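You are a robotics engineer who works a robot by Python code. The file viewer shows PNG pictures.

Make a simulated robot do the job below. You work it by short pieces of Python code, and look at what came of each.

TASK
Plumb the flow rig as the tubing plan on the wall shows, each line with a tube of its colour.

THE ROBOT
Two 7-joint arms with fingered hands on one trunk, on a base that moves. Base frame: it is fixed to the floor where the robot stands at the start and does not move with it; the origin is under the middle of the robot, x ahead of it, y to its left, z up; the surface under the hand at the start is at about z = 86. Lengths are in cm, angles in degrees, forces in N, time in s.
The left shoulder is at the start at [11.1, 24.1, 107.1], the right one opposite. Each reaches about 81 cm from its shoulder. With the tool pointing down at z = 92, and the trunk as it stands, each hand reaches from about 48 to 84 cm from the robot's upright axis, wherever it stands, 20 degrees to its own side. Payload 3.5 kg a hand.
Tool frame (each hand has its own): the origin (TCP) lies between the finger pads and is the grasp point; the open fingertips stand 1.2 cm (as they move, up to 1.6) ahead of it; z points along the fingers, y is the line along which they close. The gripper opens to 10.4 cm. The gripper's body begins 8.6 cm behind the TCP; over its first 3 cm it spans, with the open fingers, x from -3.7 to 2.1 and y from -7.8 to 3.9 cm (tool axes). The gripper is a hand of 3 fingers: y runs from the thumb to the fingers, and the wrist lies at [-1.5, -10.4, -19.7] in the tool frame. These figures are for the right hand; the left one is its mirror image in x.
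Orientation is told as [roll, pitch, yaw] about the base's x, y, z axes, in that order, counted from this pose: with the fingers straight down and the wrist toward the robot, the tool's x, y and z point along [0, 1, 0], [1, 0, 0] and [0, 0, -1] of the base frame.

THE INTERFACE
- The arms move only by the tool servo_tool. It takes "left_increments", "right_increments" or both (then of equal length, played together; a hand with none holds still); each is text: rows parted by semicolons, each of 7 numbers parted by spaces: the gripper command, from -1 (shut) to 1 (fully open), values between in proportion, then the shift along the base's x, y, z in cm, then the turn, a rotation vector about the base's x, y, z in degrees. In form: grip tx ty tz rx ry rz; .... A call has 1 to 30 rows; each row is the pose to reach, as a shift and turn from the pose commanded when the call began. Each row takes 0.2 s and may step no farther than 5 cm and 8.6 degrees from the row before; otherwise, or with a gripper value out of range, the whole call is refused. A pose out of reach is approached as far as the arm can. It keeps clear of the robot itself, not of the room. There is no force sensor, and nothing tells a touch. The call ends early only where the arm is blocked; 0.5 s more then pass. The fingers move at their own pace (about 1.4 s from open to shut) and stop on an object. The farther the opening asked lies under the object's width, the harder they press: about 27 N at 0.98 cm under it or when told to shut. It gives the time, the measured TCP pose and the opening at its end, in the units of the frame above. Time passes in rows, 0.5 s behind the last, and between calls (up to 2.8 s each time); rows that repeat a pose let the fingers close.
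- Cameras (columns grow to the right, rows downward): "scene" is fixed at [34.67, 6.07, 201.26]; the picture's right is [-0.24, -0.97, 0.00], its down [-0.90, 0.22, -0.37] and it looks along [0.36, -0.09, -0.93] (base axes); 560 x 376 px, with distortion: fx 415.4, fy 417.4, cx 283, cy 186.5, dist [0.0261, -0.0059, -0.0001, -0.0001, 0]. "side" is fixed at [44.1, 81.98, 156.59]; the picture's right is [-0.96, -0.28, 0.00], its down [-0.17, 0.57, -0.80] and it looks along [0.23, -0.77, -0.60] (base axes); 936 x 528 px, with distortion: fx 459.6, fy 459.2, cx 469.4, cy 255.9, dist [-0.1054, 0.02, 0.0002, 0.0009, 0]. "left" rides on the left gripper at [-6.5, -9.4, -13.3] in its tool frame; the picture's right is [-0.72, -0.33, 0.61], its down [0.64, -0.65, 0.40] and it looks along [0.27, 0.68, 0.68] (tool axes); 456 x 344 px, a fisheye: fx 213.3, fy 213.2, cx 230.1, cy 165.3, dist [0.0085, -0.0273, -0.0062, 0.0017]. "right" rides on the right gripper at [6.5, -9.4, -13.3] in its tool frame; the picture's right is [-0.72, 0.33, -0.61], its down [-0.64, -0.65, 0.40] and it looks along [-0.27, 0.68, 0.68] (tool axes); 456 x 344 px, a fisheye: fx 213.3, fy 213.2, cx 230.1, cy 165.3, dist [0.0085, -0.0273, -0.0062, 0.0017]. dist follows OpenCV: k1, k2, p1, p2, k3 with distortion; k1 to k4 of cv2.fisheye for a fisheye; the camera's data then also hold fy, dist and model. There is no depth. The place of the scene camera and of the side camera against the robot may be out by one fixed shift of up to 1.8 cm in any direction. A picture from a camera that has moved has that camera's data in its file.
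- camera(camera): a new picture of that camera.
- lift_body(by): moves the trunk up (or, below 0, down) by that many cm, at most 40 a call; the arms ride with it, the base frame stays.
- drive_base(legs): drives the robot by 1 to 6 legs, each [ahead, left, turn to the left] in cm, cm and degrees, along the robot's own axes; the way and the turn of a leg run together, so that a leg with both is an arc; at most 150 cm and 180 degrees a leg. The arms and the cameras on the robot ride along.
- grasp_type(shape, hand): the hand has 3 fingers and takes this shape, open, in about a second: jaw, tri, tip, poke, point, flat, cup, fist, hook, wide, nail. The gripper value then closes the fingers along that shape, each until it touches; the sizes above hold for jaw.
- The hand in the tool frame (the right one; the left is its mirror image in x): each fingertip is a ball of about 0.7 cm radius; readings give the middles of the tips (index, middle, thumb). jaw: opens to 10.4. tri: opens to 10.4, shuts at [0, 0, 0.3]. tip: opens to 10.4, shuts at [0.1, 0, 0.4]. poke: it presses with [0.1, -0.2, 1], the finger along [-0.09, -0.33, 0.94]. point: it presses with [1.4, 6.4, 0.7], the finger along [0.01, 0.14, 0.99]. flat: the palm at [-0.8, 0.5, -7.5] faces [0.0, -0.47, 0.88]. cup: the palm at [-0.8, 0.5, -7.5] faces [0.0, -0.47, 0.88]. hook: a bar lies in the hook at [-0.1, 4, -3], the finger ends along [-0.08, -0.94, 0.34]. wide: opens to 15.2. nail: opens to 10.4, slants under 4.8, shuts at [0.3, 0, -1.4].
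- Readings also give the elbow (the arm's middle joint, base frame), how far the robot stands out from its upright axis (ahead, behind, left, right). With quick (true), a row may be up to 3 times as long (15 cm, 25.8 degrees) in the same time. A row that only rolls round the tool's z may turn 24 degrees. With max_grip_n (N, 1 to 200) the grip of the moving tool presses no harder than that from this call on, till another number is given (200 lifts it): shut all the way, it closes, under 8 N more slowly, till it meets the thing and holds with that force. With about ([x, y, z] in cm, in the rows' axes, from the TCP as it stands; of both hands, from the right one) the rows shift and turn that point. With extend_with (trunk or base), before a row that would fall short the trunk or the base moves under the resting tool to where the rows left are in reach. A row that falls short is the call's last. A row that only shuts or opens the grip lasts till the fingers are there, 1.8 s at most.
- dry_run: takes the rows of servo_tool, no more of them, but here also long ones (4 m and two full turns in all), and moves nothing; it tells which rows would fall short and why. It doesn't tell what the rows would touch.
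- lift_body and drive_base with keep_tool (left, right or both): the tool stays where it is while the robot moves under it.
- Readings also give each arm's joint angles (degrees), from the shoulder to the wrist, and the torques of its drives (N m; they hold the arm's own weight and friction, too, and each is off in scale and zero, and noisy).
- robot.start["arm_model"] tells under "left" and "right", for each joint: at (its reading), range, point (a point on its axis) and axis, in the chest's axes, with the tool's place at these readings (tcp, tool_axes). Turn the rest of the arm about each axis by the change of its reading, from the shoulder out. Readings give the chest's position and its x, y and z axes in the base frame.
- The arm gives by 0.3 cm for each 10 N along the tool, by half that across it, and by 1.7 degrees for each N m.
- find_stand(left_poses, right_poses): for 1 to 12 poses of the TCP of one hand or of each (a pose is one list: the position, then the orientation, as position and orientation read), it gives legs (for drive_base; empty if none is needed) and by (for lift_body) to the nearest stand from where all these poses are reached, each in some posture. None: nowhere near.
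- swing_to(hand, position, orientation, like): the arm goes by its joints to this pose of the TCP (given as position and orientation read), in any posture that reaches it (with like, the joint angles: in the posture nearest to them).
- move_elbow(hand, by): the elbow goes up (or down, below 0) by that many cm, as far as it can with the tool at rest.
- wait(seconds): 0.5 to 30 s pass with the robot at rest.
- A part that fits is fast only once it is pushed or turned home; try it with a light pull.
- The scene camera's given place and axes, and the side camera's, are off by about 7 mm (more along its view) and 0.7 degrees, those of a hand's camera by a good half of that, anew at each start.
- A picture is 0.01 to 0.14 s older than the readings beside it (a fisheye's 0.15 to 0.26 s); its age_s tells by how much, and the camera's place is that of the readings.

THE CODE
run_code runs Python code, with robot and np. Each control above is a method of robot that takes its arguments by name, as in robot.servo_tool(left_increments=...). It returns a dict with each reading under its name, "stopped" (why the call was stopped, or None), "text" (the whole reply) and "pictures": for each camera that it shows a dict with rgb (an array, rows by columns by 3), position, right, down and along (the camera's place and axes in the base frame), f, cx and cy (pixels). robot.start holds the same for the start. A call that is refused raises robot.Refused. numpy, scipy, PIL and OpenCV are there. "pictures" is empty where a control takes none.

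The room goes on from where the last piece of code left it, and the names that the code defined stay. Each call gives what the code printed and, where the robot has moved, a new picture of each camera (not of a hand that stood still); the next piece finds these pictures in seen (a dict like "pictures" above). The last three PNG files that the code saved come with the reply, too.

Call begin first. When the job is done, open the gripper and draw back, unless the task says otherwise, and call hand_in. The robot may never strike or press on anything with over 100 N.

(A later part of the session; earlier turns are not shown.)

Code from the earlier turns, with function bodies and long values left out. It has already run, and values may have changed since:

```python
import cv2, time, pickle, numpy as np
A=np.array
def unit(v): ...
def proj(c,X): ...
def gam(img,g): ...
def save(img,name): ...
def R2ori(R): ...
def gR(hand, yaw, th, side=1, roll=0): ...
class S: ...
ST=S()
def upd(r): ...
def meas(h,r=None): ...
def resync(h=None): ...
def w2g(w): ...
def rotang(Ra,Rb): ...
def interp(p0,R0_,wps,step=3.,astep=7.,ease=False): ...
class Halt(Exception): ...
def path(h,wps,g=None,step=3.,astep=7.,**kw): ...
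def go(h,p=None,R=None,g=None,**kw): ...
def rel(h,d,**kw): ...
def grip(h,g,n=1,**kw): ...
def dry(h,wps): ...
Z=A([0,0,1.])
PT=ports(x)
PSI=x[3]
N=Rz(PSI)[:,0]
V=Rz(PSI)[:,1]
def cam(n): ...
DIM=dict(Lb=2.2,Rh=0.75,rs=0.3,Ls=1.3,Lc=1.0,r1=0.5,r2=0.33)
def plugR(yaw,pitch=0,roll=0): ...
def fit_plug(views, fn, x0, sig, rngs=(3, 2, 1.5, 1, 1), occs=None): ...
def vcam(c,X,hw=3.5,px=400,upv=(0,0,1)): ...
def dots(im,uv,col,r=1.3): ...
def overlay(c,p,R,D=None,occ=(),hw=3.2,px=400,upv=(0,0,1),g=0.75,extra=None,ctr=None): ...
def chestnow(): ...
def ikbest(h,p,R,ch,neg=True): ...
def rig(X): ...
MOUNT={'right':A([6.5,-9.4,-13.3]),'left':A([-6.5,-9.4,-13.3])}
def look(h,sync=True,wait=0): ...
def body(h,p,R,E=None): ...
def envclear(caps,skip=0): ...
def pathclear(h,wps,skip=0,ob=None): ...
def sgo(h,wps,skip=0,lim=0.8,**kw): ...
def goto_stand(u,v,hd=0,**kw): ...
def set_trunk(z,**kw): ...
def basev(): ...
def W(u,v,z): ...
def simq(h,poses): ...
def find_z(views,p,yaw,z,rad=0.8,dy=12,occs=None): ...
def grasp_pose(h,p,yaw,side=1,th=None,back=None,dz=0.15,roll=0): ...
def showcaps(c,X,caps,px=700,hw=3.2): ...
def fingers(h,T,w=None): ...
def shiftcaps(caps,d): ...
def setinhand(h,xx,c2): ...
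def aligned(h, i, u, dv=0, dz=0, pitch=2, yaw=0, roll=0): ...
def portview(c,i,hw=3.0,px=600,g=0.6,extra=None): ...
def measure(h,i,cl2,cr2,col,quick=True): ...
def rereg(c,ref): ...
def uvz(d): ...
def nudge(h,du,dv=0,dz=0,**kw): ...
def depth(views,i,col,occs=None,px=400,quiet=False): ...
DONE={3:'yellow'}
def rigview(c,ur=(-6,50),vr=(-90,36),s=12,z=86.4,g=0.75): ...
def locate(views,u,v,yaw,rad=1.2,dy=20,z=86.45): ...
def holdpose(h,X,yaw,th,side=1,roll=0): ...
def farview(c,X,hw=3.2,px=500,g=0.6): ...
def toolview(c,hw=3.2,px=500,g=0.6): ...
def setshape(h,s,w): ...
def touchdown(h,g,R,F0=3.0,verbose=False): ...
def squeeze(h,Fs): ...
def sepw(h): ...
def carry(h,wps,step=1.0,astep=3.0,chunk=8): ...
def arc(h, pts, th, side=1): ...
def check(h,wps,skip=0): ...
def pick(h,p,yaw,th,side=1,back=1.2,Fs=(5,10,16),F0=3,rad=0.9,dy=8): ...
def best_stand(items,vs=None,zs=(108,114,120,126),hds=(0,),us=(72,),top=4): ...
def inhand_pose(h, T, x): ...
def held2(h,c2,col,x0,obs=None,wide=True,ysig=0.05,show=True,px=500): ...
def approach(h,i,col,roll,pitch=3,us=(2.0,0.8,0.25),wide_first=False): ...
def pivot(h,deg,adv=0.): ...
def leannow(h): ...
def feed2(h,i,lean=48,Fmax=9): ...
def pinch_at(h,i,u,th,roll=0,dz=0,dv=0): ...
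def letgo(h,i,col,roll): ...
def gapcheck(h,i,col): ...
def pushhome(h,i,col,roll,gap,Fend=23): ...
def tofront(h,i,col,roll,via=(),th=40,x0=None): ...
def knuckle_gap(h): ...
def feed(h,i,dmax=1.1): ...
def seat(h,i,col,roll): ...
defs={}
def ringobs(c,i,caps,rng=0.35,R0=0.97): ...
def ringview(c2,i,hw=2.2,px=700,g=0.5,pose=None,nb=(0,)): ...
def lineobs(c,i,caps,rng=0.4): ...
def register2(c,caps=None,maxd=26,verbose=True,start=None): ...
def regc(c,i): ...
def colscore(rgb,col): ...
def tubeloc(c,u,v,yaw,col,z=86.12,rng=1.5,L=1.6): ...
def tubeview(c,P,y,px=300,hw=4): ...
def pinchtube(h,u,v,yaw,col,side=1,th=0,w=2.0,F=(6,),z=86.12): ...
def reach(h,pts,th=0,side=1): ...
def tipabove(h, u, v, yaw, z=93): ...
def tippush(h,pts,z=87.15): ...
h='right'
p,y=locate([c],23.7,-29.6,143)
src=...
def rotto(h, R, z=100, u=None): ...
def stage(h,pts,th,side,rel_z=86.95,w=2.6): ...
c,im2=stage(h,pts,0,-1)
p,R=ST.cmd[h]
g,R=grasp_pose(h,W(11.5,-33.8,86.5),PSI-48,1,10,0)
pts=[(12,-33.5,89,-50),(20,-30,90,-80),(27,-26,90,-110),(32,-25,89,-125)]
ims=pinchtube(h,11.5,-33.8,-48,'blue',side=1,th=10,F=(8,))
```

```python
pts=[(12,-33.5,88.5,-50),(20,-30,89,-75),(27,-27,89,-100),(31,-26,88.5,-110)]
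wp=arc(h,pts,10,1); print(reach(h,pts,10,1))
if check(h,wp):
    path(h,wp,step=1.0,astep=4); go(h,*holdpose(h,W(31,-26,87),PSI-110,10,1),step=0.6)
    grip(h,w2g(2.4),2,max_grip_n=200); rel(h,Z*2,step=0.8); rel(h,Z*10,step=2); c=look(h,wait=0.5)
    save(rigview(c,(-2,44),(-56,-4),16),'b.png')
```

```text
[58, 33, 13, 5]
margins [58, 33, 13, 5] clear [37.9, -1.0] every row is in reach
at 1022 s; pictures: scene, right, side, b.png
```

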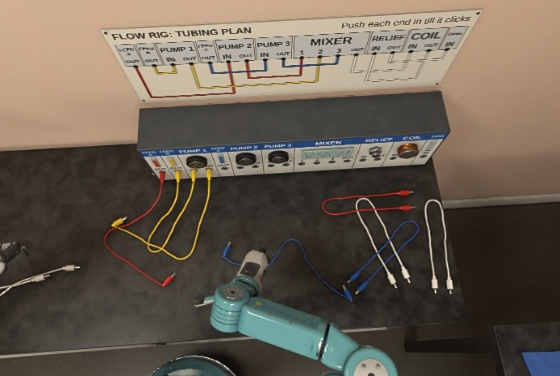

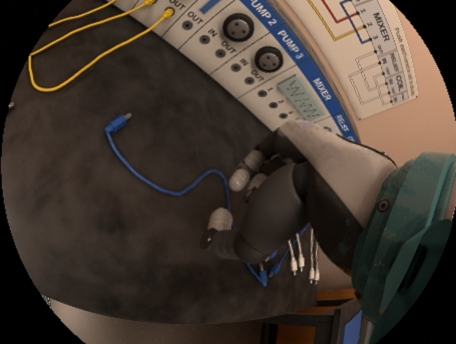

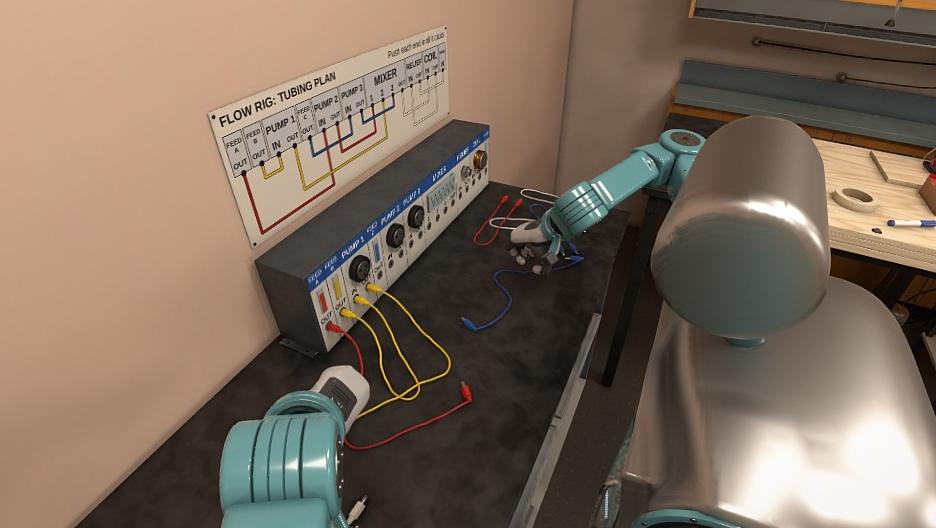

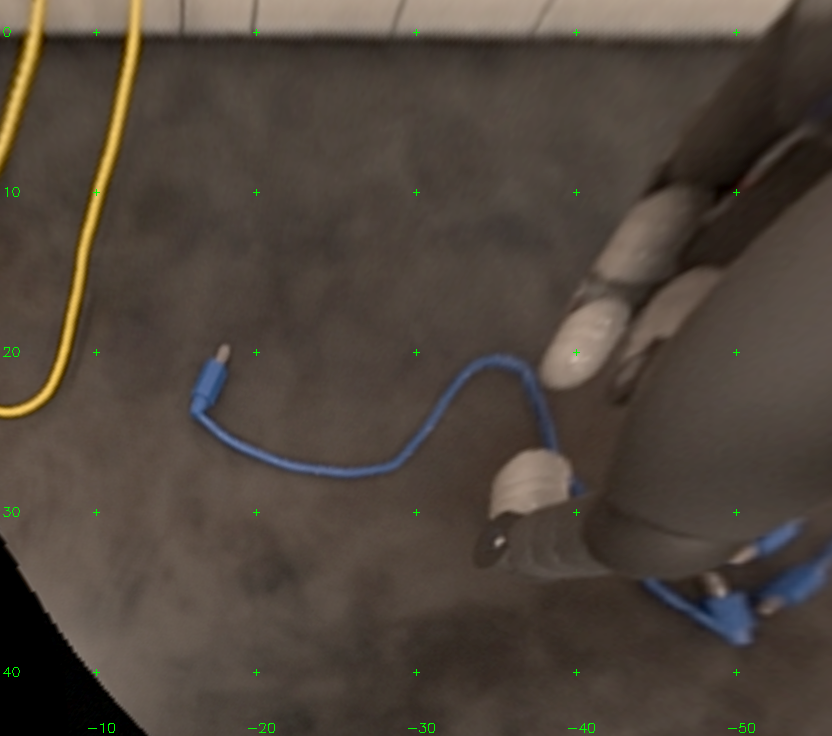

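```python
src='''
def ringview(c2,i,hw=2.2,px=700,g=0.5,pose=None,nb=(0,)):
    v=vcam(c2,PT[i]-0.6*N,hw,px); im=gam(v['rgb'],g).copy(); an=np.radians(np.arange(0,360,12)); dd=np.cos(an)[:,None]*V+np.sin(an)[:,None]*Z
    for k in nb:
        dots(im,proj(v,PT[i+k]+dd*1.02),(0,255,255),1.2); dots(im,proj(v,PT[i+k]+dd[::2]*0.33),(255,0,255),1.2)
    if pose is not None:
        p,R=pose; t=p+R[:,0]*1.5; dots(im,proj(v,t+(np.cos(an)[:,None]*R[:,1]+np.sin(an)[:,None]*R[:,2])[::2]*0.3),(0,255,0),1.2)
    return im
def bring(h,p,y,i,col,roll,via=(),back=1.55,Fs=(5,10,18)):
    setshape(h,'nail',2.4); g,R=grasp_pose(h,p,y,1,42,back)
    if rotang(R,ST.cmd[h][1])>25: rotto(h,R,z=98)
    pp,yy,ims=pick(h,p,y,42,1,back=back,Fs=Fs); rel(h,[0,0,3],step=0.6)
    save(np.hstack(ims),'b.png')
    ims=tofront(h,i,col,roll,via=via); save(np.hstack(ims),'a.png')
    ims+=approach(h,i,col,roll,pitch=3)
    c2=ST.c2; ims.append(ringview(c2,i,px=400,pose=inhand_pose(h,(c2['T'][0]+c2['shift'],c2['T'][1]),ST.xh)))
    save(np.hstack(ims),'a.png'); print('knuckle %.2f lean %.0f'%(knuckle_gap(h),leannow(h)))
'''
open('lib39.py','w').write(src); exec(src)
p,y=locate([c],20.8,-17.6,-25)
bring(h,p,y,4,'blue',9,via=[holdpose(h,W(15,-18,91),PSI-8,41,1,4)])
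```

```text
plug [ 21.03 -17.5 ] -24.9 [5.5, 62.0, 67.9]
dry: right hand would fall short: row 2, 3, 4 (row 2: joint 4 at its end (1 is at the shoulder); short by 0.1 cm and 26.0 degrees; the last pose is in reach with the trunk moved by 5.0 cm; with extend_with the robot looks for a place from which the rows are in reach)
right fingertips at the last pose, as now bent (base frame): [[52.9, 11.0, 98.9], [50.5, 9.9, 102.1], [50.6, 7.8, 98.9]]
Traceback (most recent call last):
  File "code119", line 21, in <module>
    bring(h,p,y,4,'blue',9,via=[holdpose(h,W(15,-18,91),PSI-8,41,1,4)])
    ~~~~~^^^^^^^^^^^^^^^^^^^^^^^^^^^^^^^^^^^^^^^^^^^^^^^^^^^^^^^^^^^^^^
Halt
at 1022 s; pictures: scene, side
```

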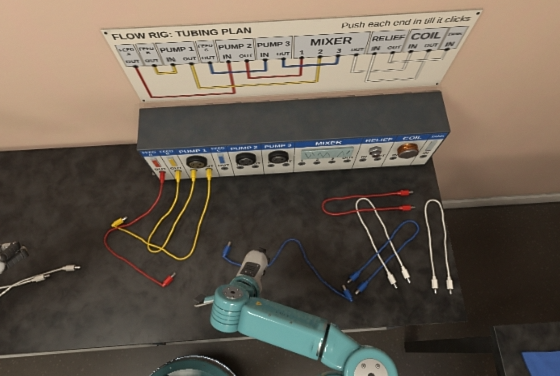

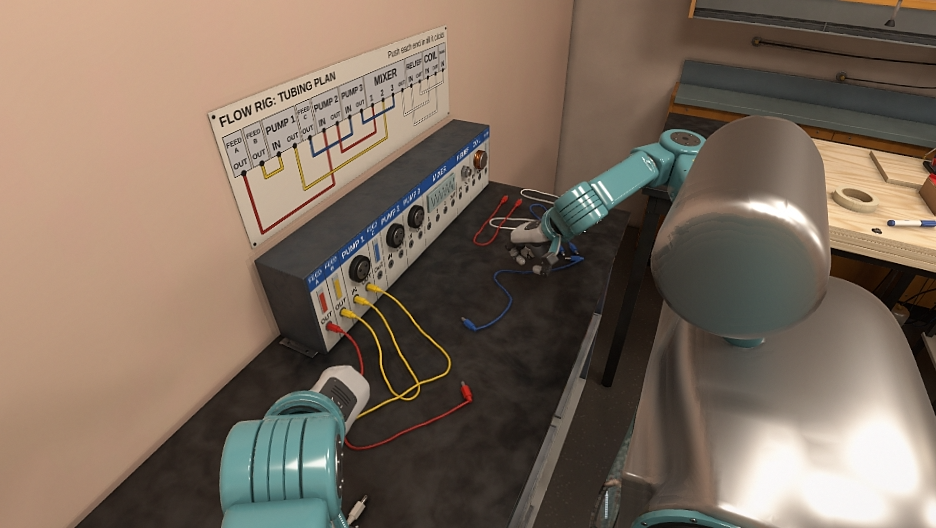

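```python
src='''
def rotto(h,R,z=100,u=None,v=None):
    p,R0=ST.cmd[h]; q=rig(p); sg=1 if h=='left' else -1
    for uu in ([u] if u else [max(q[0],18),22,18,26]):
        for dv in (0,sg*6,sg*12,-sg*6,sg*18):
            p1=W(uu,(q[1] if v is None else v)+dv,max(z,min(p[2],z+6))); wps=[(A([p[0],p[1],max(p[2],z-3)]),R0),(p1,R0),(p1,R)]
            if min(pathclear(h,wps[1:]))>0.8 and dry(h,wps)['text'].startswith('every'): return path(h,wps)
    print('rotto failed'); raise Halt()
'''
open('lib40.py','w').write(src); exec(src)
print(ikbest(h,*grasp_pose(h,p,y,1,42,1.5),chestnow())[1])
bring(h,p,y,4,'blue',9,via=[holdpose(h,W(15,-18,91),PSI-8,41,1,4)])
```

```text
17.6762783454202
survey [ 64.02  16.    86.61 -34.47  -0.26] moved [-0.28  0.02 -0.04] inl 154 181
touch dz -0.40 at [ 0.06  0.23 -0.02] F [-1.95 -0.95  7.52] w 2.47 idx [ 0.26  1.84 -1.42] th [ 0.08 -2.06 -1.57]
squeezed (5, 10, 18) w 1.04 idx [ 0.21  1.21 -1.42] th [ 0.17 -1.17 -1.65]
margins [39, 50] clear [37.0, 1.7] every row is in reach

inhand [ 1.57 -0.21 -0.05  0.9  31.69 23.33] scores [17.4 17.  16.9 16.6 14.9] inl 27 38 tip(tool) [-2.34 -0.16  0.2 ] sd [0.08 0.04 0.07]
w 0.98 idx [ 0.29  1.09 -1.33] th [ 0.19 -1.32 -1.48] tip [ 4.73 -0.2   0.65] ports 5
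 u 2.0 tip [1.97 0.1  0.27] ports 4 shift [-0.24 -0.08  0.05] x [ 1.57 -0.22 -0.04  1.88 28.02 18.48]
 u 0.8 tip [ 0.9   0.1  -0.26] ports 5 shift [-0.03 -0.05  0.08] x [ 1.47 -0.21 -0.08  3.4  31.94 16.36]
 u 0.25 tip [0.17 0.02 0.04] ports 5 shift [-0.12 -0.02 -0.01] x [ 1.55 -0.22 -0.11  1.85 29.59 20.11]
knuckle 1.32 lean 35
at 1054 s; pictures: scene, right, side, b.png, a.png
```

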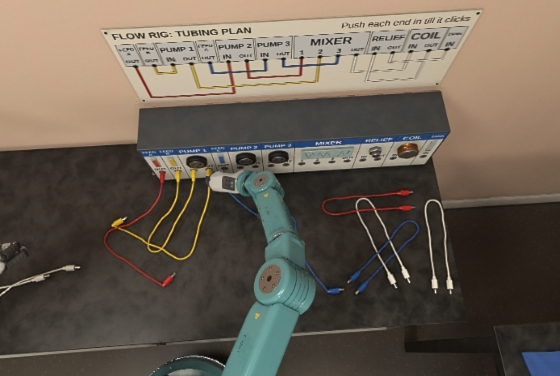

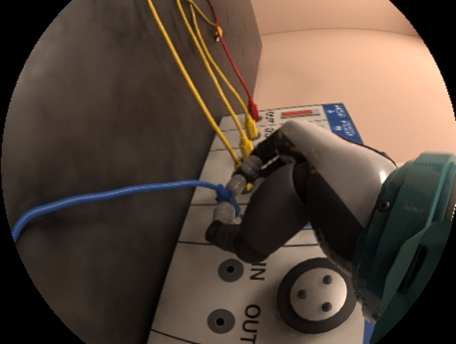

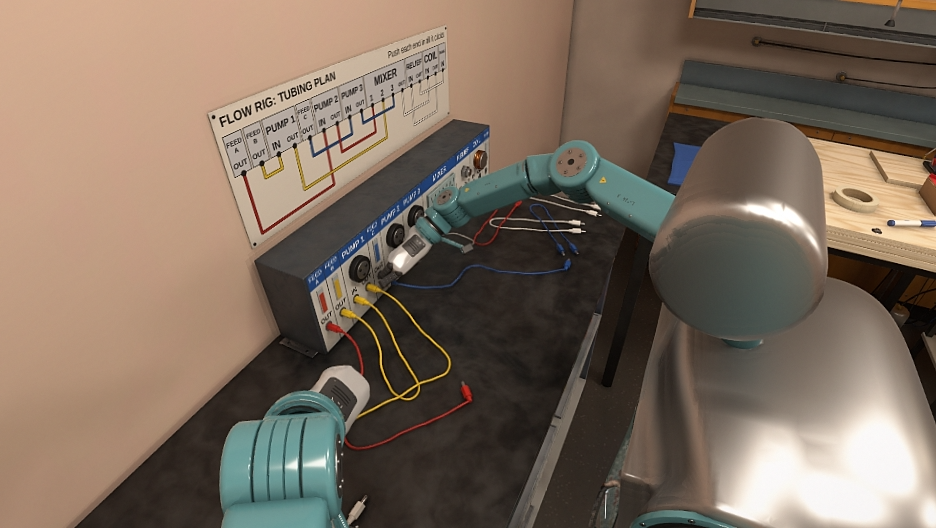

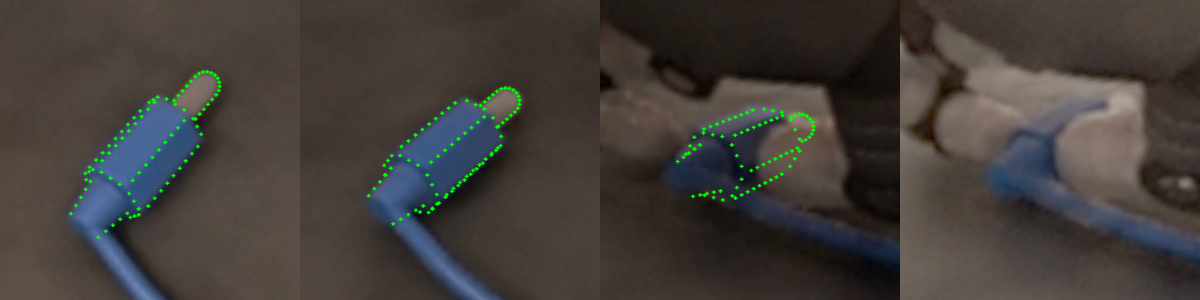

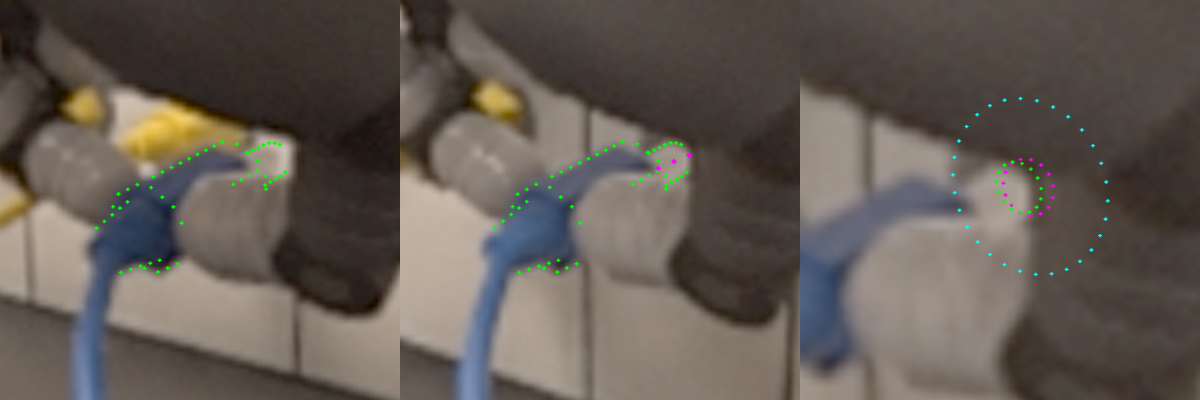

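```python
g=seat(h,4,'blue',9); print(g,DONE)
```

```text
feed [(-0.03, -1.0), (0.27, 0.6), (0.47, 4.1), (0.4, 6.7), (0.57, 10.7)] F [-10.74   0.56  -2.56] m [ 0.72 -0.07 -0.26] lean 35 w 0.85 idx [ 0.4   1.02 -1.41] th [ 0.31 -1.33 -1.56] True
port 5 gap 0.86 roll 0 score 5 [0.86, 0.72, 0.82]
  push w 0.56 [(0.03, -0.2), (0.19, 3.5), (0.31, 6.0), (0.42, 8.7), (0.7, 10.5), (0.71, 13.4), (0.88, 19.5), (0.85, 19.2), (1.13, 20.8), (1.58, 15.5), (1.6, 20.5), (1.51, 26.9)] F [-26.87  -1.69   5.26] w 0.99 idx [ 0.51  0.91 -1.7 ] th [ 0.31 -1.31 -1.61]
port 5 gap 0.14 roll 30 score 19 [0.06, 0.1, 0.12]
0.13999999999999985 {3: 'yellow', 2: 'yellow', 1: 'yellow', 0: 'red', 4: 'blue'}
at 1087 s; pictures: scene, right, side, a.png
```

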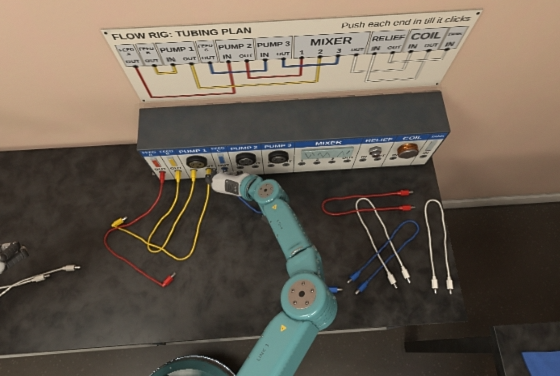

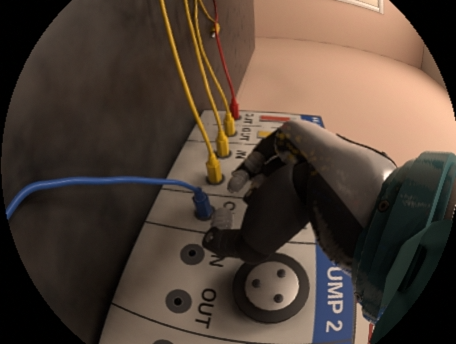

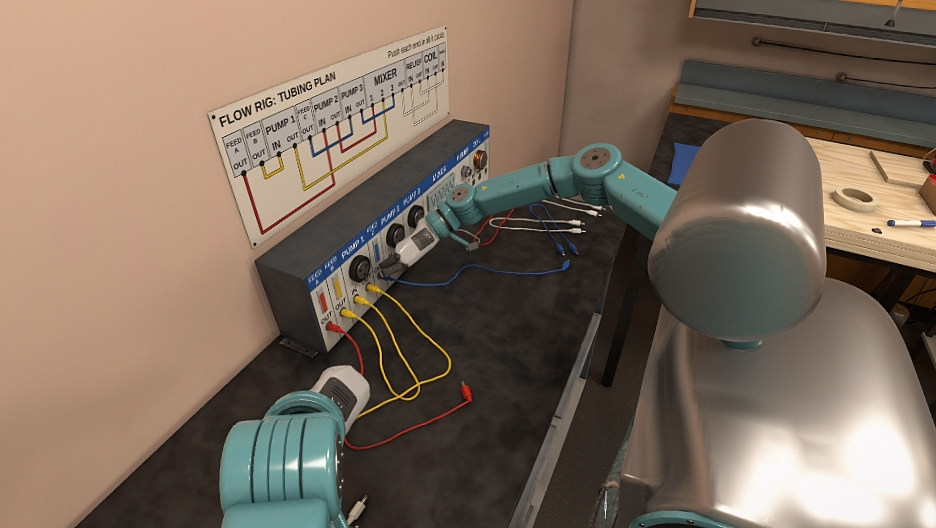

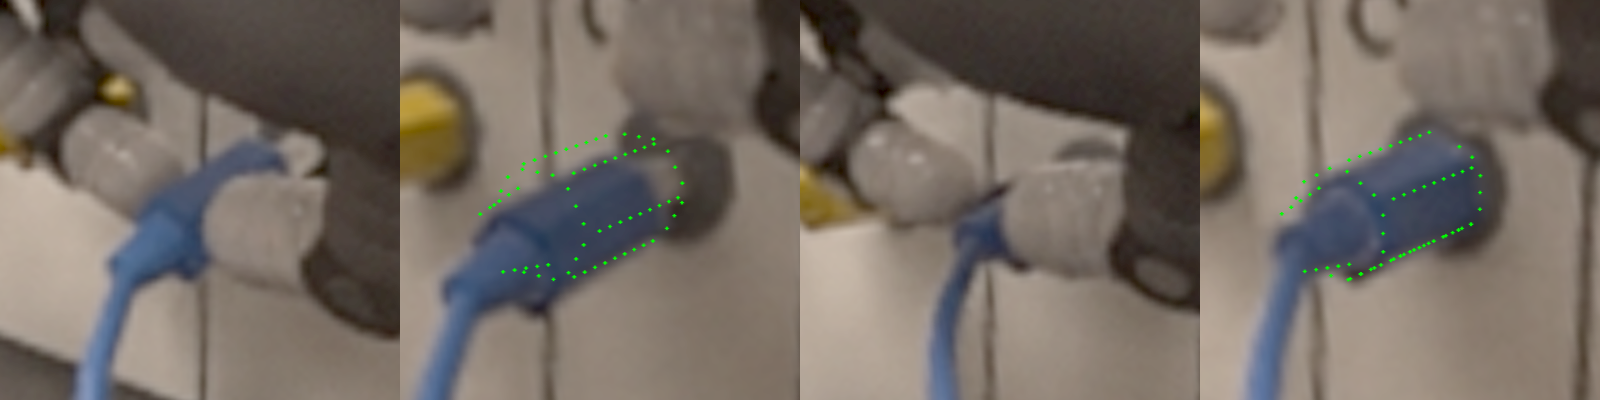

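```python
g,ims=pushhome(h,4,'blue',9,0.0,Fend=24); save(np.hstack(ims),'a.png')
nudge(h,-6,0,5); c=look(h,wait=0.5); c2=regc(c,4); ims=[]
for i in (3,4): ims+=depth([c2],i,DONE[i],[shiftcaps(fingers(h,c['T'],2.1),c2['shift'])])[1]
save(np.hstack(ims),'b.png')
sgo(h,[(W(20,-34,110),gR(h,PSI,40))]); scn=cam('scene'); save(rigview(scn),'c.png')
```

```text
push w 0.50 [(0.26, 0.9), (0.44, 0.8), (0.68, 3.0), (0.59, 6.6), (0.62, 8.9), (0.7, 12.9), (0.73, 15.9), (0.77, 21.0), (0.74, 25.7)] F [-25.72  -2.66   2.94] w 0.99 idx [ 0.43  0.91 -1.57] th [ 0.42 -1.16 -1.71]
port 5 gap 0.06 roll 24 score 20 [0.04, 0.04, -0.02]
port 4 gap 0.14 roll 30 score 29 [0.2, 0.1, 0.14]
port 5 gap 0.04 roll 18 score 25 [0.2, 0.16, 0.16]
at 1108 s; pictures: scene, right, side, a.png, b.png, c.png
```

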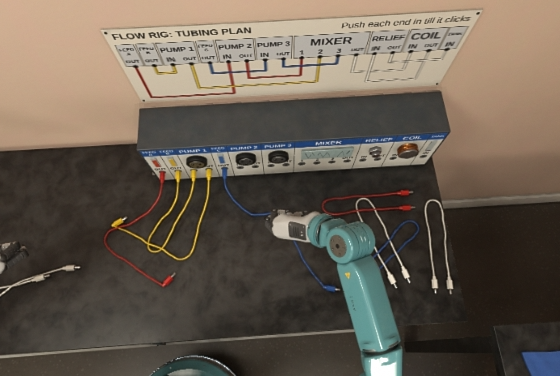

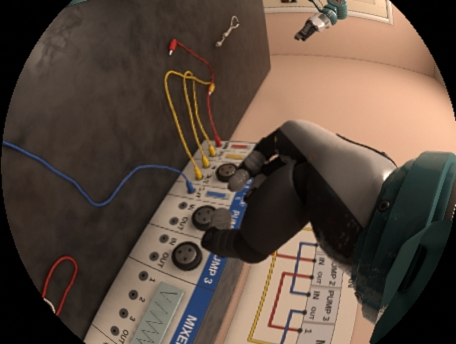

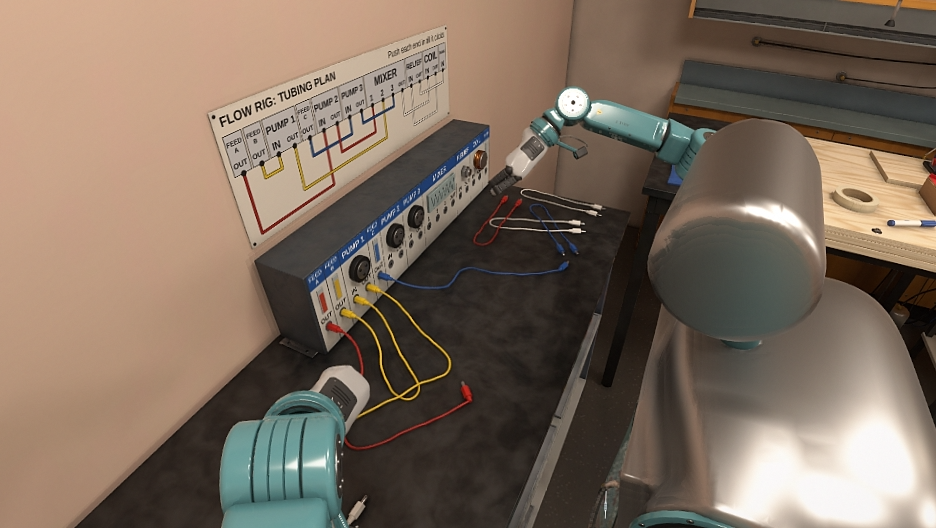

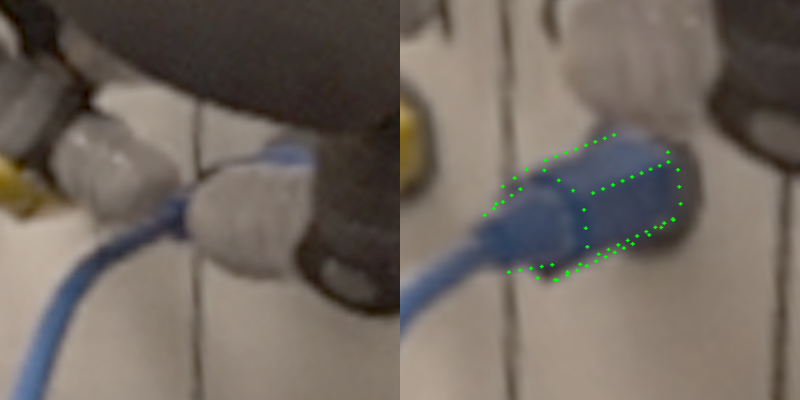

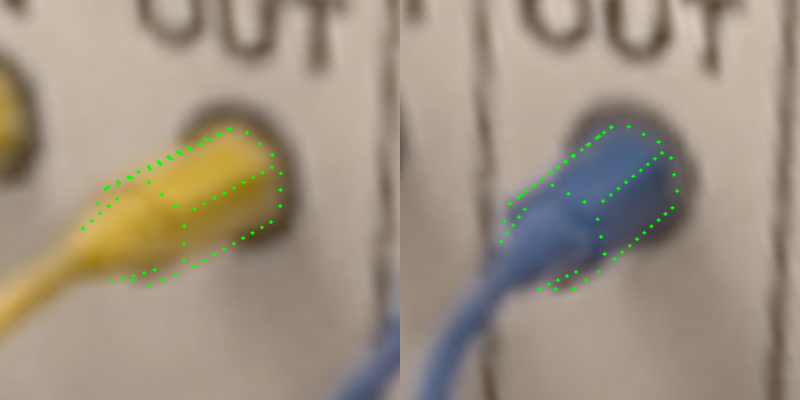

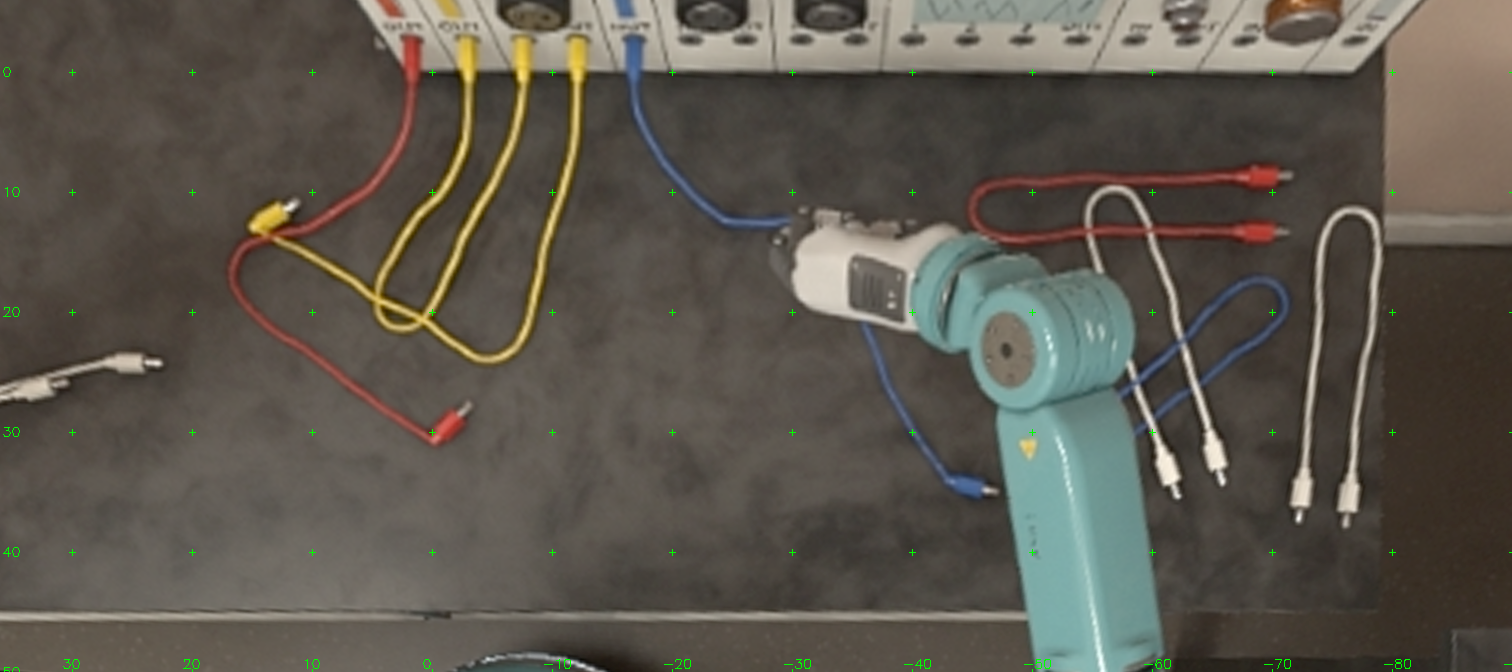

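```python
p,y=locate([scn],28.6,-2.2,-42)
def stands(h,p,y,i,roll,**kw):
    it=[(h,*grasp_pose(h,p,y,1,42,1.5)),(h,*holdpose(h,PT[i]-2.5*N,PSI,33,1,roll)),(h,*holdpose(h,PT[i]-2.5*N,PSI,46,1,roll))]
    g,R=it[0][1:]; it.append((h,g+10*Z-5*N,R))
    ch=chestnow(); print('now',[round(float(ikbest(*t,ch)[1])) for t in it]); b=best_stand(it,**kw); print(b); return b
b=stands(h,p,y,5,9,vs=range(-10,45,5),zs=(114,120,126),us=(72,77),top=6)
```

```text
plug [28.64 -2.18] -44.2 [5.95, 72.9, 75.0]
now [12, 22, 40, -14]
[(2, 77, -5, 0, 114), (2, 77, -10, 0, 114)]
at 1108 s; pictures: none, as the robot has not moved
```

```python
src='''
def survey(h,p,yaw,side=1,th=None,rad=0.9,dy=8,zguess=86.55):
    p=A([p[0],p[1],zguess]); g,R=grasp_pose(h,p,yaw,side,th); cdir=R@MOUNT[h]; cdir[2]=0; cdir=unit(cdir); l=np.cross(Z,cdir)
    vs=[]; ch=chestnow()
    for k,off0 in enumerate((Z*10-cdir*7,Z*6-cdir*3.5,Z*3.2)):
        for f in (1,0.8,0.65,0.5):
            off=off0*f+Z*3.2*(1-f)
            while envclear(body(h,g+off,R))<1.2 and off@N>-8: off-=0.5*N
            while rig(g+off)[0]>41.5: off+=0.5*N
            if ikbest(h,g+off,R,ch)[1]>3: break
        if k==0:
            if np.linalg.norm(ST.cmd[h][0]-g-off)>6: sgo(h,[(g+off,R)],lim=0.3)
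        go(h,g+off,R); vs.append(look(h,wait=0.5))
    p1,y1,q=find_z(vs[:1],p,yaw,zguess,rad,dy)
    best=None; fn=lambda x,k:(x[:3],plugR(x[3],0,x[4]),DIM)
    for dz in (-0.3,0,0.3):
        r=unit(p1-vs[0]['position']); ps=p1+r*dz/r[2]
        xx,inl,tot,sd=fit_plug(vs,fn,np.r_[ps,y1,0],[1,1,1,10,3],rngs=(2.5,1.5,1))
        if best is None or inl>best[1]: best=(xx,inl,tot)
    xx,inl,tot,sd=fit_plug(vs,fn,best[0],[1,1,1,10,3],rngs=(1.5,1,1))
    print('survey',xx,'moved',xx[:3]-p,'inl',round(inl),round(tot))
    if inl<0.55*tot or abs(xx[2]-86.5)>0.6:
        save(np.hstack([overlay(v,*fn(xx,0),px=300) for v in vs]),'a.png'); print('poor survey'); raise Halt()
    return xx[:3],xx[3],[overlay(v,*fn(xx,0),px=300) for v in vs]
def stands(h,p,y,i,roll,**kw):
    it=[(h,*grasp_pose(h,p,y,1,42,1.5)),(h,*holdpose(h,PT[i]-2.5*N,PSI,33,1,roll)),(h,*holdpose(h,PT[i]-2.5*N,PSI,46,1,roll))]
    g,R=it[0][1:]; it.append((h,g+5*Z,R))
    ch=chestnow(); print('now',[round(float(ikbest(*t,ch)[1])) for t in it]); b=best_stand(it,**kw); print(b); return b
'''
open('lib41.py','w').write(src); exec(src)
b=stands(h,p,y,5,9,vs=range(-10,45,5),zs=(114,120,126),us=(72,77),top=6)
```

```text
now [12, 22, 40, 8]
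[(15, 72, 0, 0, 120), (15, 72, -5, 0, 120), (15, 72, -10, 0, 120), (10, 77, -10, 0, 114), (8, 72, 5, 0, 120), (6, 72, 5, 0, 114)]
at 1108 s; pictures: none, as the robot has not moved
```

```python
goto_stand(72,0); set_trunk(120)
bring(h,p,y,5,'red',9,via=[holdpose(h,W(27,-8,92),PSI-40,42,1,0),holdpose(h,W(20,-18,93),PSI-20,41,1,3),holdpose(h,W(13,-22,93),PSI-4,40,1,7)])
```

```text
drive None [ 17.88  47.84 -10.3 ] -> [17.17, 41.64, -10.2]
stand [71.78 -0.06] -0.6079361201511286
lift None [22.08, 41.09, 119.94] [0.9765, -0.1696, -0.133] [-29.4, 46.0]
dry: right hand would fall short: row 2, 3 (row 2: joint 5, 7 at its end (1 is at the shoulder); short by 3.3 cm and 1.0 degrees; another posture of the arm reaches the last pose; with extend_with the robot looks for a place from which the rows are in reach)
right fingertips at the last pose, as now bent (base frame): [[66.6, 32.0, 96.6], [63.9, 31.9, 99.8], [63.5, 29.9, 96.6]]
Traceback (most recent call last):
  File "code125", line 2, in <module>
    bring(h,p,y,5,'red',9,via=[holdpose(h,W(27,-8,92),PSI-40,42,1,0),holdpose(h,W(20,-18,93),PSI-20,41,1,3),holdpose(h,W(13,-22,93),PSI-4,40,1,7)])
    ~~~~~^^^^^^^^^^^^^^^^^^^^^^^^^^^^^^^^^^^^^^^^^^^^^^^^^^^^^^^^^^^^^^^^^^^^^^^^^^^^^^^^^^^^^^^^^^^^^^^^^^^^^^^^^^^^^^^^^^^^^^^^^^^^^^^^^^^^^^^^^^
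Halt
at 1115 s; pictures: scene, right, left, side
```

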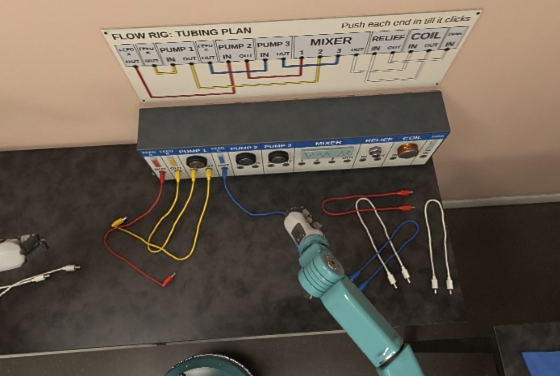

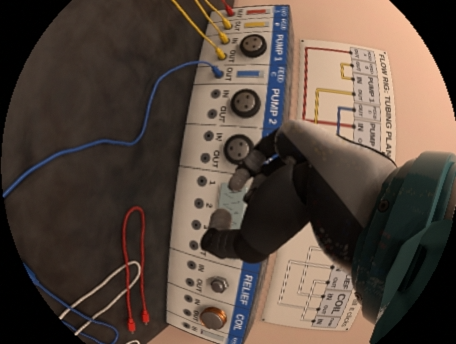

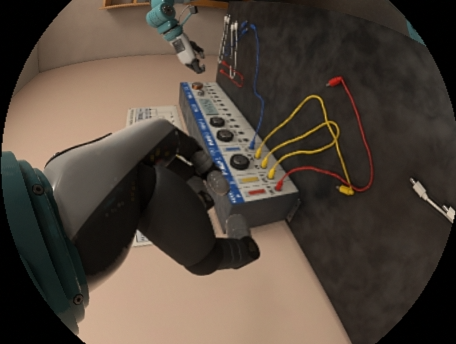

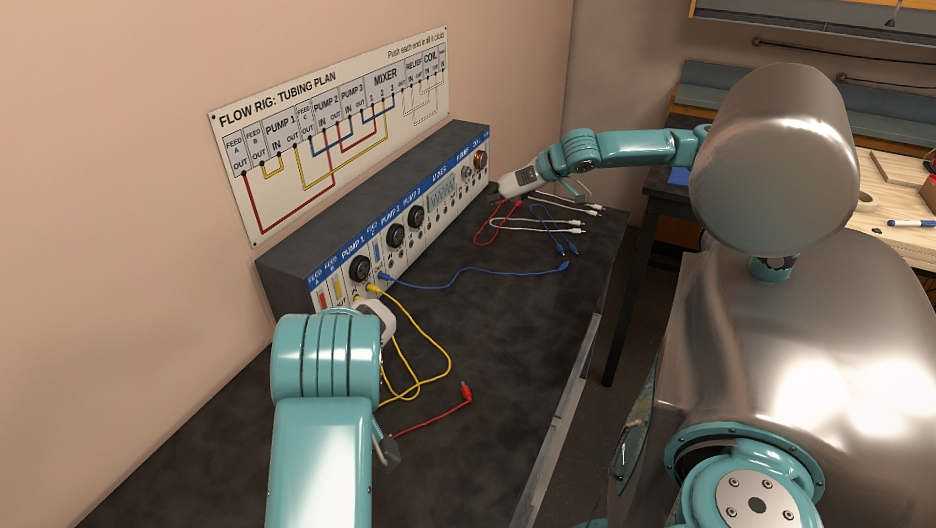

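```python
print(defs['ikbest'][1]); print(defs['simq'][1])
g,R=grasp_pose(h,p,y,1,42,1.55)
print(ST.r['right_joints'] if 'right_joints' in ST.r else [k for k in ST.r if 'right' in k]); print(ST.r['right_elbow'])
for off in (0*Z,5*Z): print(ikbest(h,g+off,R,chestnow()))
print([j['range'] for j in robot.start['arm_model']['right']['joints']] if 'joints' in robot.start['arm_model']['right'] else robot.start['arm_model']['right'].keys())
```

```text
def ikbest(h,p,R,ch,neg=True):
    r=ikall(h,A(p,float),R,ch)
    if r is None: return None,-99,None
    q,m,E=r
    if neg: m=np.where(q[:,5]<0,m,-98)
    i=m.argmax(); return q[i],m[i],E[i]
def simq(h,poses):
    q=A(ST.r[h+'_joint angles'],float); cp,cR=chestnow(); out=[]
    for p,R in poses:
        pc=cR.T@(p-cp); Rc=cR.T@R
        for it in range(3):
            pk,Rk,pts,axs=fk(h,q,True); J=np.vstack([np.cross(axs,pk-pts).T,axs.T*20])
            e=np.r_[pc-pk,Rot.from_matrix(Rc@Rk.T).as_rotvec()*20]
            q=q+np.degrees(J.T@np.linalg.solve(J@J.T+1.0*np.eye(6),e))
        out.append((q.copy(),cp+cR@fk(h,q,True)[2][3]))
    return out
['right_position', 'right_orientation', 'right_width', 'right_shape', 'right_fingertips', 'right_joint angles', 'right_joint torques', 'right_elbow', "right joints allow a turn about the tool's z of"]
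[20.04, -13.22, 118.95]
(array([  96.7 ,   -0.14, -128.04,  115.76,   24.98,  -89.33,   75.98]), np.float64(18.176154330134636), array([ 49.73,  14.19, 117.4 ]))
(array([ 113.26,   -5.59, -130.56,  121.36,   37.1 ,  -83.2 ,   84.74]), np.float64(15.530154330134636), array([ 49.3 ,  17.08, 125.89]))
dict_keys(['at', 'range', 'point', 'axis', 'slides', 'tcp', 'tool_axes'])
at 1115 s; pictures: none, as the robot has not moved
```

```python
print(ST.r['right_joint angles'],robot.start['arm_model']['right']['range'])
p0,R0=ST.cmd[h]
for name,wps in [('direct',[(g+5*Z,R)]),('via1',[(W(22,-20,98),gR(h,PSI-20,40)),(g+5*Z,R)]),('via2',[(W(20,-10,96),gR(h,PSI,35)),(g+5*Z,R)]),('via3',[(W(20,-20,96),gR(h,PSI-44,20)),(W(28,-2,94),gR(h,PSI-44,20)),(g+5*Z,R)])]:
    print(name,dry(h,wps)['text'][:200]); print(simq(h,interp(p0,R0,wps,3,7))[-1])
```

```text
[77.1, 84.6, -68.8, 122.0, -126.7, 48.6, 170.1] [[-66.0, 170.0], [-23.0, 147.0], [-147.0, 147.0], [2.0, 144.0], [-164.0, 164.0], [-115.0, 115.0], [-172.0, 172.0]]
direct right hand would fall short: row 2, 3 (row 2: joint 5, 7 at its end (1 is at the shoulder); short by 8.1 cm and 0.0 degrees; another posture of the arm reaches the last pose; with extend_with the robo
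(array([  63.44,   13.73,  -89.21,  121.48, -177.36,  104.18,  211.16]), array([ 43.37,   8.49, 102.85]))
via1 right hand would fall short: row 3, 4 (row 3: joint 5, 7 at its end (1 is at the shoulder); short by 2.3 cm and 3.0 degrees; another posture of the arm reaches the last pose; with extend_with the robo
(array([  60.14,   13.61,  -86.36,  121.48, -179.89,  104.26,  207.61]), array([ 42.48,   8.71, 101.56]))
via2 right hand would fall short: row 5 (row 5: joint 5, 7 at its end (1 is at the shoulder); short by 6.3 cm and 22.0 degrees; another posture of the arm reaches the last pose; with extend_with the robot 
(array([  59.55,   13.57,  -85.85,  121.48, -180.35,  104.26,  206.97]), array([ 42.32,   8.76, 101.33]))
via3 right hand would fall short: row 4, 5 (row 4: joint 5, 7 at its end (1 is at the shoulder); short by 7.5 cm and 0.0 degrees; another posture of the arm reaches the last pose; with extend_with the robo
(array([  72.84,   13.21,  -97.3 ,  121.48, -170.23,  103.12,  221.19]), array([ 45.65,   8.35, 106.75]))
at 1115 s; pictures: scene, side
```

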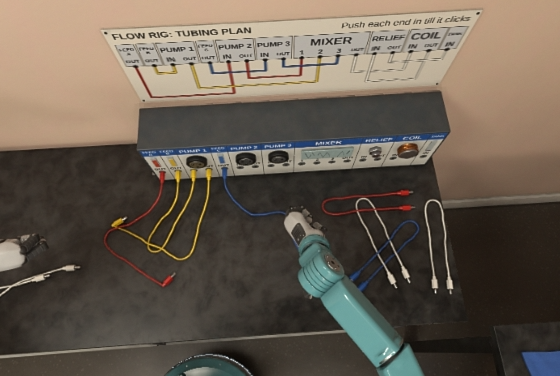

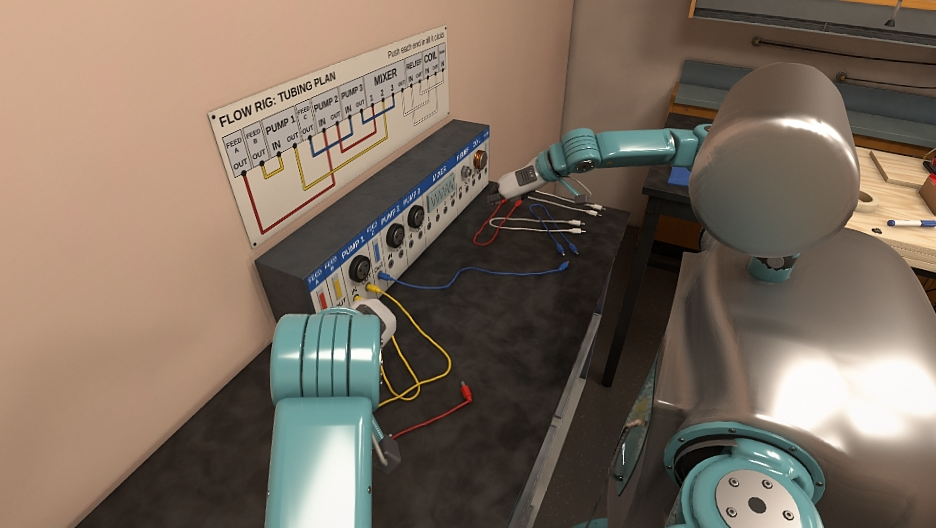

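```python
print(rig(p0))
for name,wps in [('back',[(p0,gR(h,PSI,40))]),('back2',[(p0,gR(h,PSI,40)),(W(20,-30,106),gR(h,PSI+10,30))])]:
    print(name,dry(h,wps)['text'][:100]); 
    for q,e in simq(h,interp(p0,R0,wps,3,7)): print(np.round(q),e[2].round())
```

```text
[ 19.61 -40.11 104.  ]
back every row is in reach
right fingertips at the last pose, as now bent (base frame): [[61.0, -4.5, 104
[  78.   86.  -69.  119. -117.   44.  158.] 119.0
[  78.   87.  -69.  117. -106.   40.  144.] 119.0
[ 78.  87. -69. 113. -93.  39. 128.] 119.0
[ 78.  87. -69. 109. -81.  40. 112.] 119.0
[ 78.  86. -68. 105. -70.  43.  98.] 119.0
[ 78.  85. -68. 101. -61.  48.  86.] 119.0
[ 78.  83. -67.  96. -56.  54.  77.] 119.0
back2 every row is in reach
right fingertips at the last pose, as now bent (base frame): [[62.1, 5.3, 107.
[  78.   86.  -69.  119. -117.   44.  158.] 119.0
[  78.   87.  -69.  117. -106.   40.  144.] 119.0
[ 78.  87. -69. 113. -93.  39. 128.] 119.0
[ 78.  87. -69. 109. -81.  40. 112.] 119.0
[ 78.  86. -68. 105. -70.  43.  98.] 119.0
[ 78.  85. -68. 101. -61.  48.  86.] 119.0
[ 78.  83. -67.  96. -56.  54.  77.] 119.0
[ 80.  80. -67.  97. -58.  57.  82.] 118.0
[ 82.  77. -67.  97. -60.  61.  86.] 118.0
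[ 84.  73. -67.  97. -62.  64.  90.] 118.0
[ 86.  69. -67.  97. -62.  67.  93.] 118.0
at 1115 s; pictures: scene, side
```

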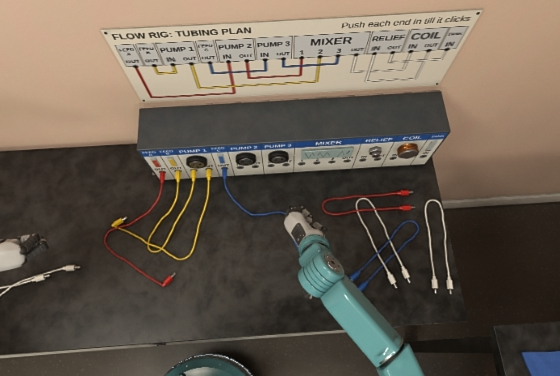

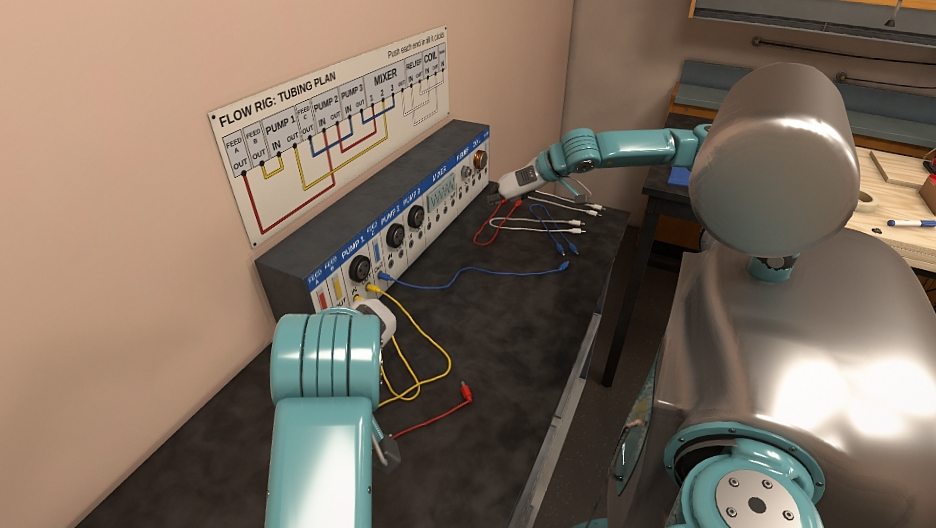

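```python
src='''
def unflip(h,u=22,dv=30,z=117,yaw=-20,th=30):
    sg=1 if h=='left' else -1; P=W(u,basev()+sg*dv,z); R=gR(h,PSI-sg*yaw,th)
    p,R0=ST.cmd[h]; sgo(h,[(A([p[0],p[1],max(p[2],z-8)]),R0),(P,R)])
    q,m,E=ikbest(h,P,R,chestnow()); print('target',q,m,E)
    r=upd(robot.swing_to(hand=h,position=[float(x) for x in P],orientation=[float(x) for x in R2ori(R)],like=[float(x) for x in q])); resync(h)
    print(r['stopped'],r[h+'_joint angles'],r[h+'_elbow'])
'''
open('lib42.py','w').write(src); exec(src)
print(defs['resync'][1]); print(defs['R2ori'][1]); print(R2ori(meas(h)[1]),ST.r['right_orientation'])
unflip(h)
```

```text
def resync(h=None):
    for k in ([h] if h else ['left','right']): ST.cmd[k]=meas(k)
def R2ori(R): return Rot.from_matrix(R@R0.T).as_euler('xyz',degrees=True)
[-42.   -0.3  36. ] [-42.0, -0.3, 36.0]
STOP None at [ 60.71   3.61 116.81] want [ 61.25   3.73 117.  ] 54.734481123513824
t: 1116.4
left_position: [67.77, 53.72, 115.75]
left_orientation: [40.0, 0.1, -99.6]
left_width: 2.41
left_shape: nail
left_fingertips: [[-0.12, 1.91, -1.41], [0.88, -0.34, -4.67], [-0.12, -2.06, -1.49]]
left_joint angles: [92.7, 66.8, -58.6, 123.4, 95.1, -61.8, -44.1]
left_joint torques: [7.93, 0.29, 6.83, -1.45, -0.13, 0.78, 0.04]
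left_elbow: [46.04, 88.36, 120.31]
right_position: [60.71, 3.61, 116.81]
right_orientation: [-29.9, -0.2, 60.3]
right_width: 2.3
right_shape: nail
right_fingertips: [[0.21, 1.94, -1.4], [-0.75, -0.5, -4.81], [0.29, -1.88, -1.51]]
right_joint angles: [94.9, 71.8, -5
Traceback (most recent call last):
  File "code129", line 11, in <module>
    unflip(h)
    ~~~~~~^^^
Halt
at 1116 s; pictures: scene, right, side
```

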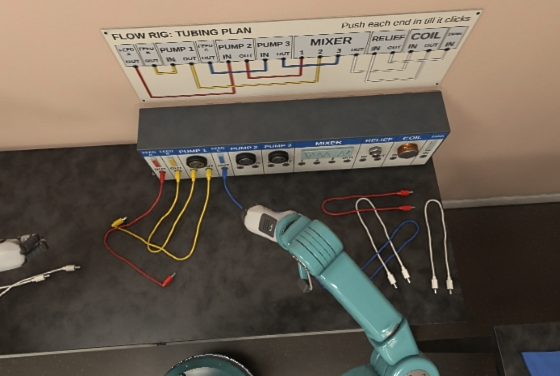

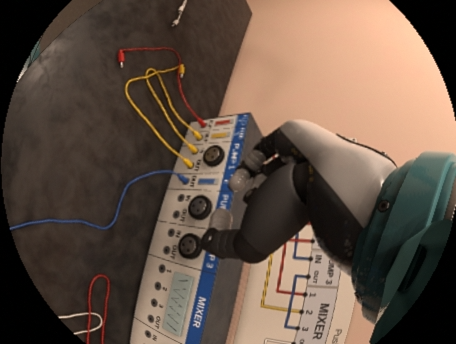

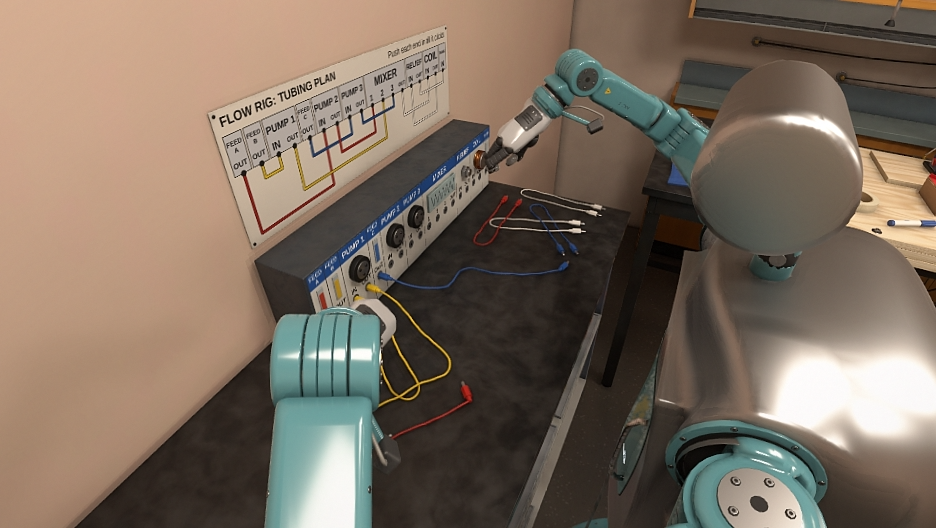

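```python
print(defs['play'][0]); print(ST.r['right_joint angles'])
resync(h); P=W(22,-28,116); R=gR(h,PSI-10,30)
q,m,E=ikbest(h,P,R,chestnow()); print('target',q,m,E)
r=upd(robot.swing_to(hand=h,position=[float(x) for x in P],orientation=[float(x) for x in R2ori(R)],like=[float(x) for x in q])); resync(h)
print(r['stopped'],r[h+'_joint angles'],r[h+'_elbow'])
```

```text
15
[94.9, 71.8, -56.9, 112.6, -83.3, 72.4, 142.8]
target [128.25  71.33 -99.51 109.96 111.69 -59.23 -51.34] 34.0369263136389 [ 25.59 -12.13 125.8 ]
None [125.3, 57.7, -97.9, 87.0, 119.3, -78.8, -9.9] [32.25, -9.61, 127.82]
at 1122 s; pictures: scene, right, side
```

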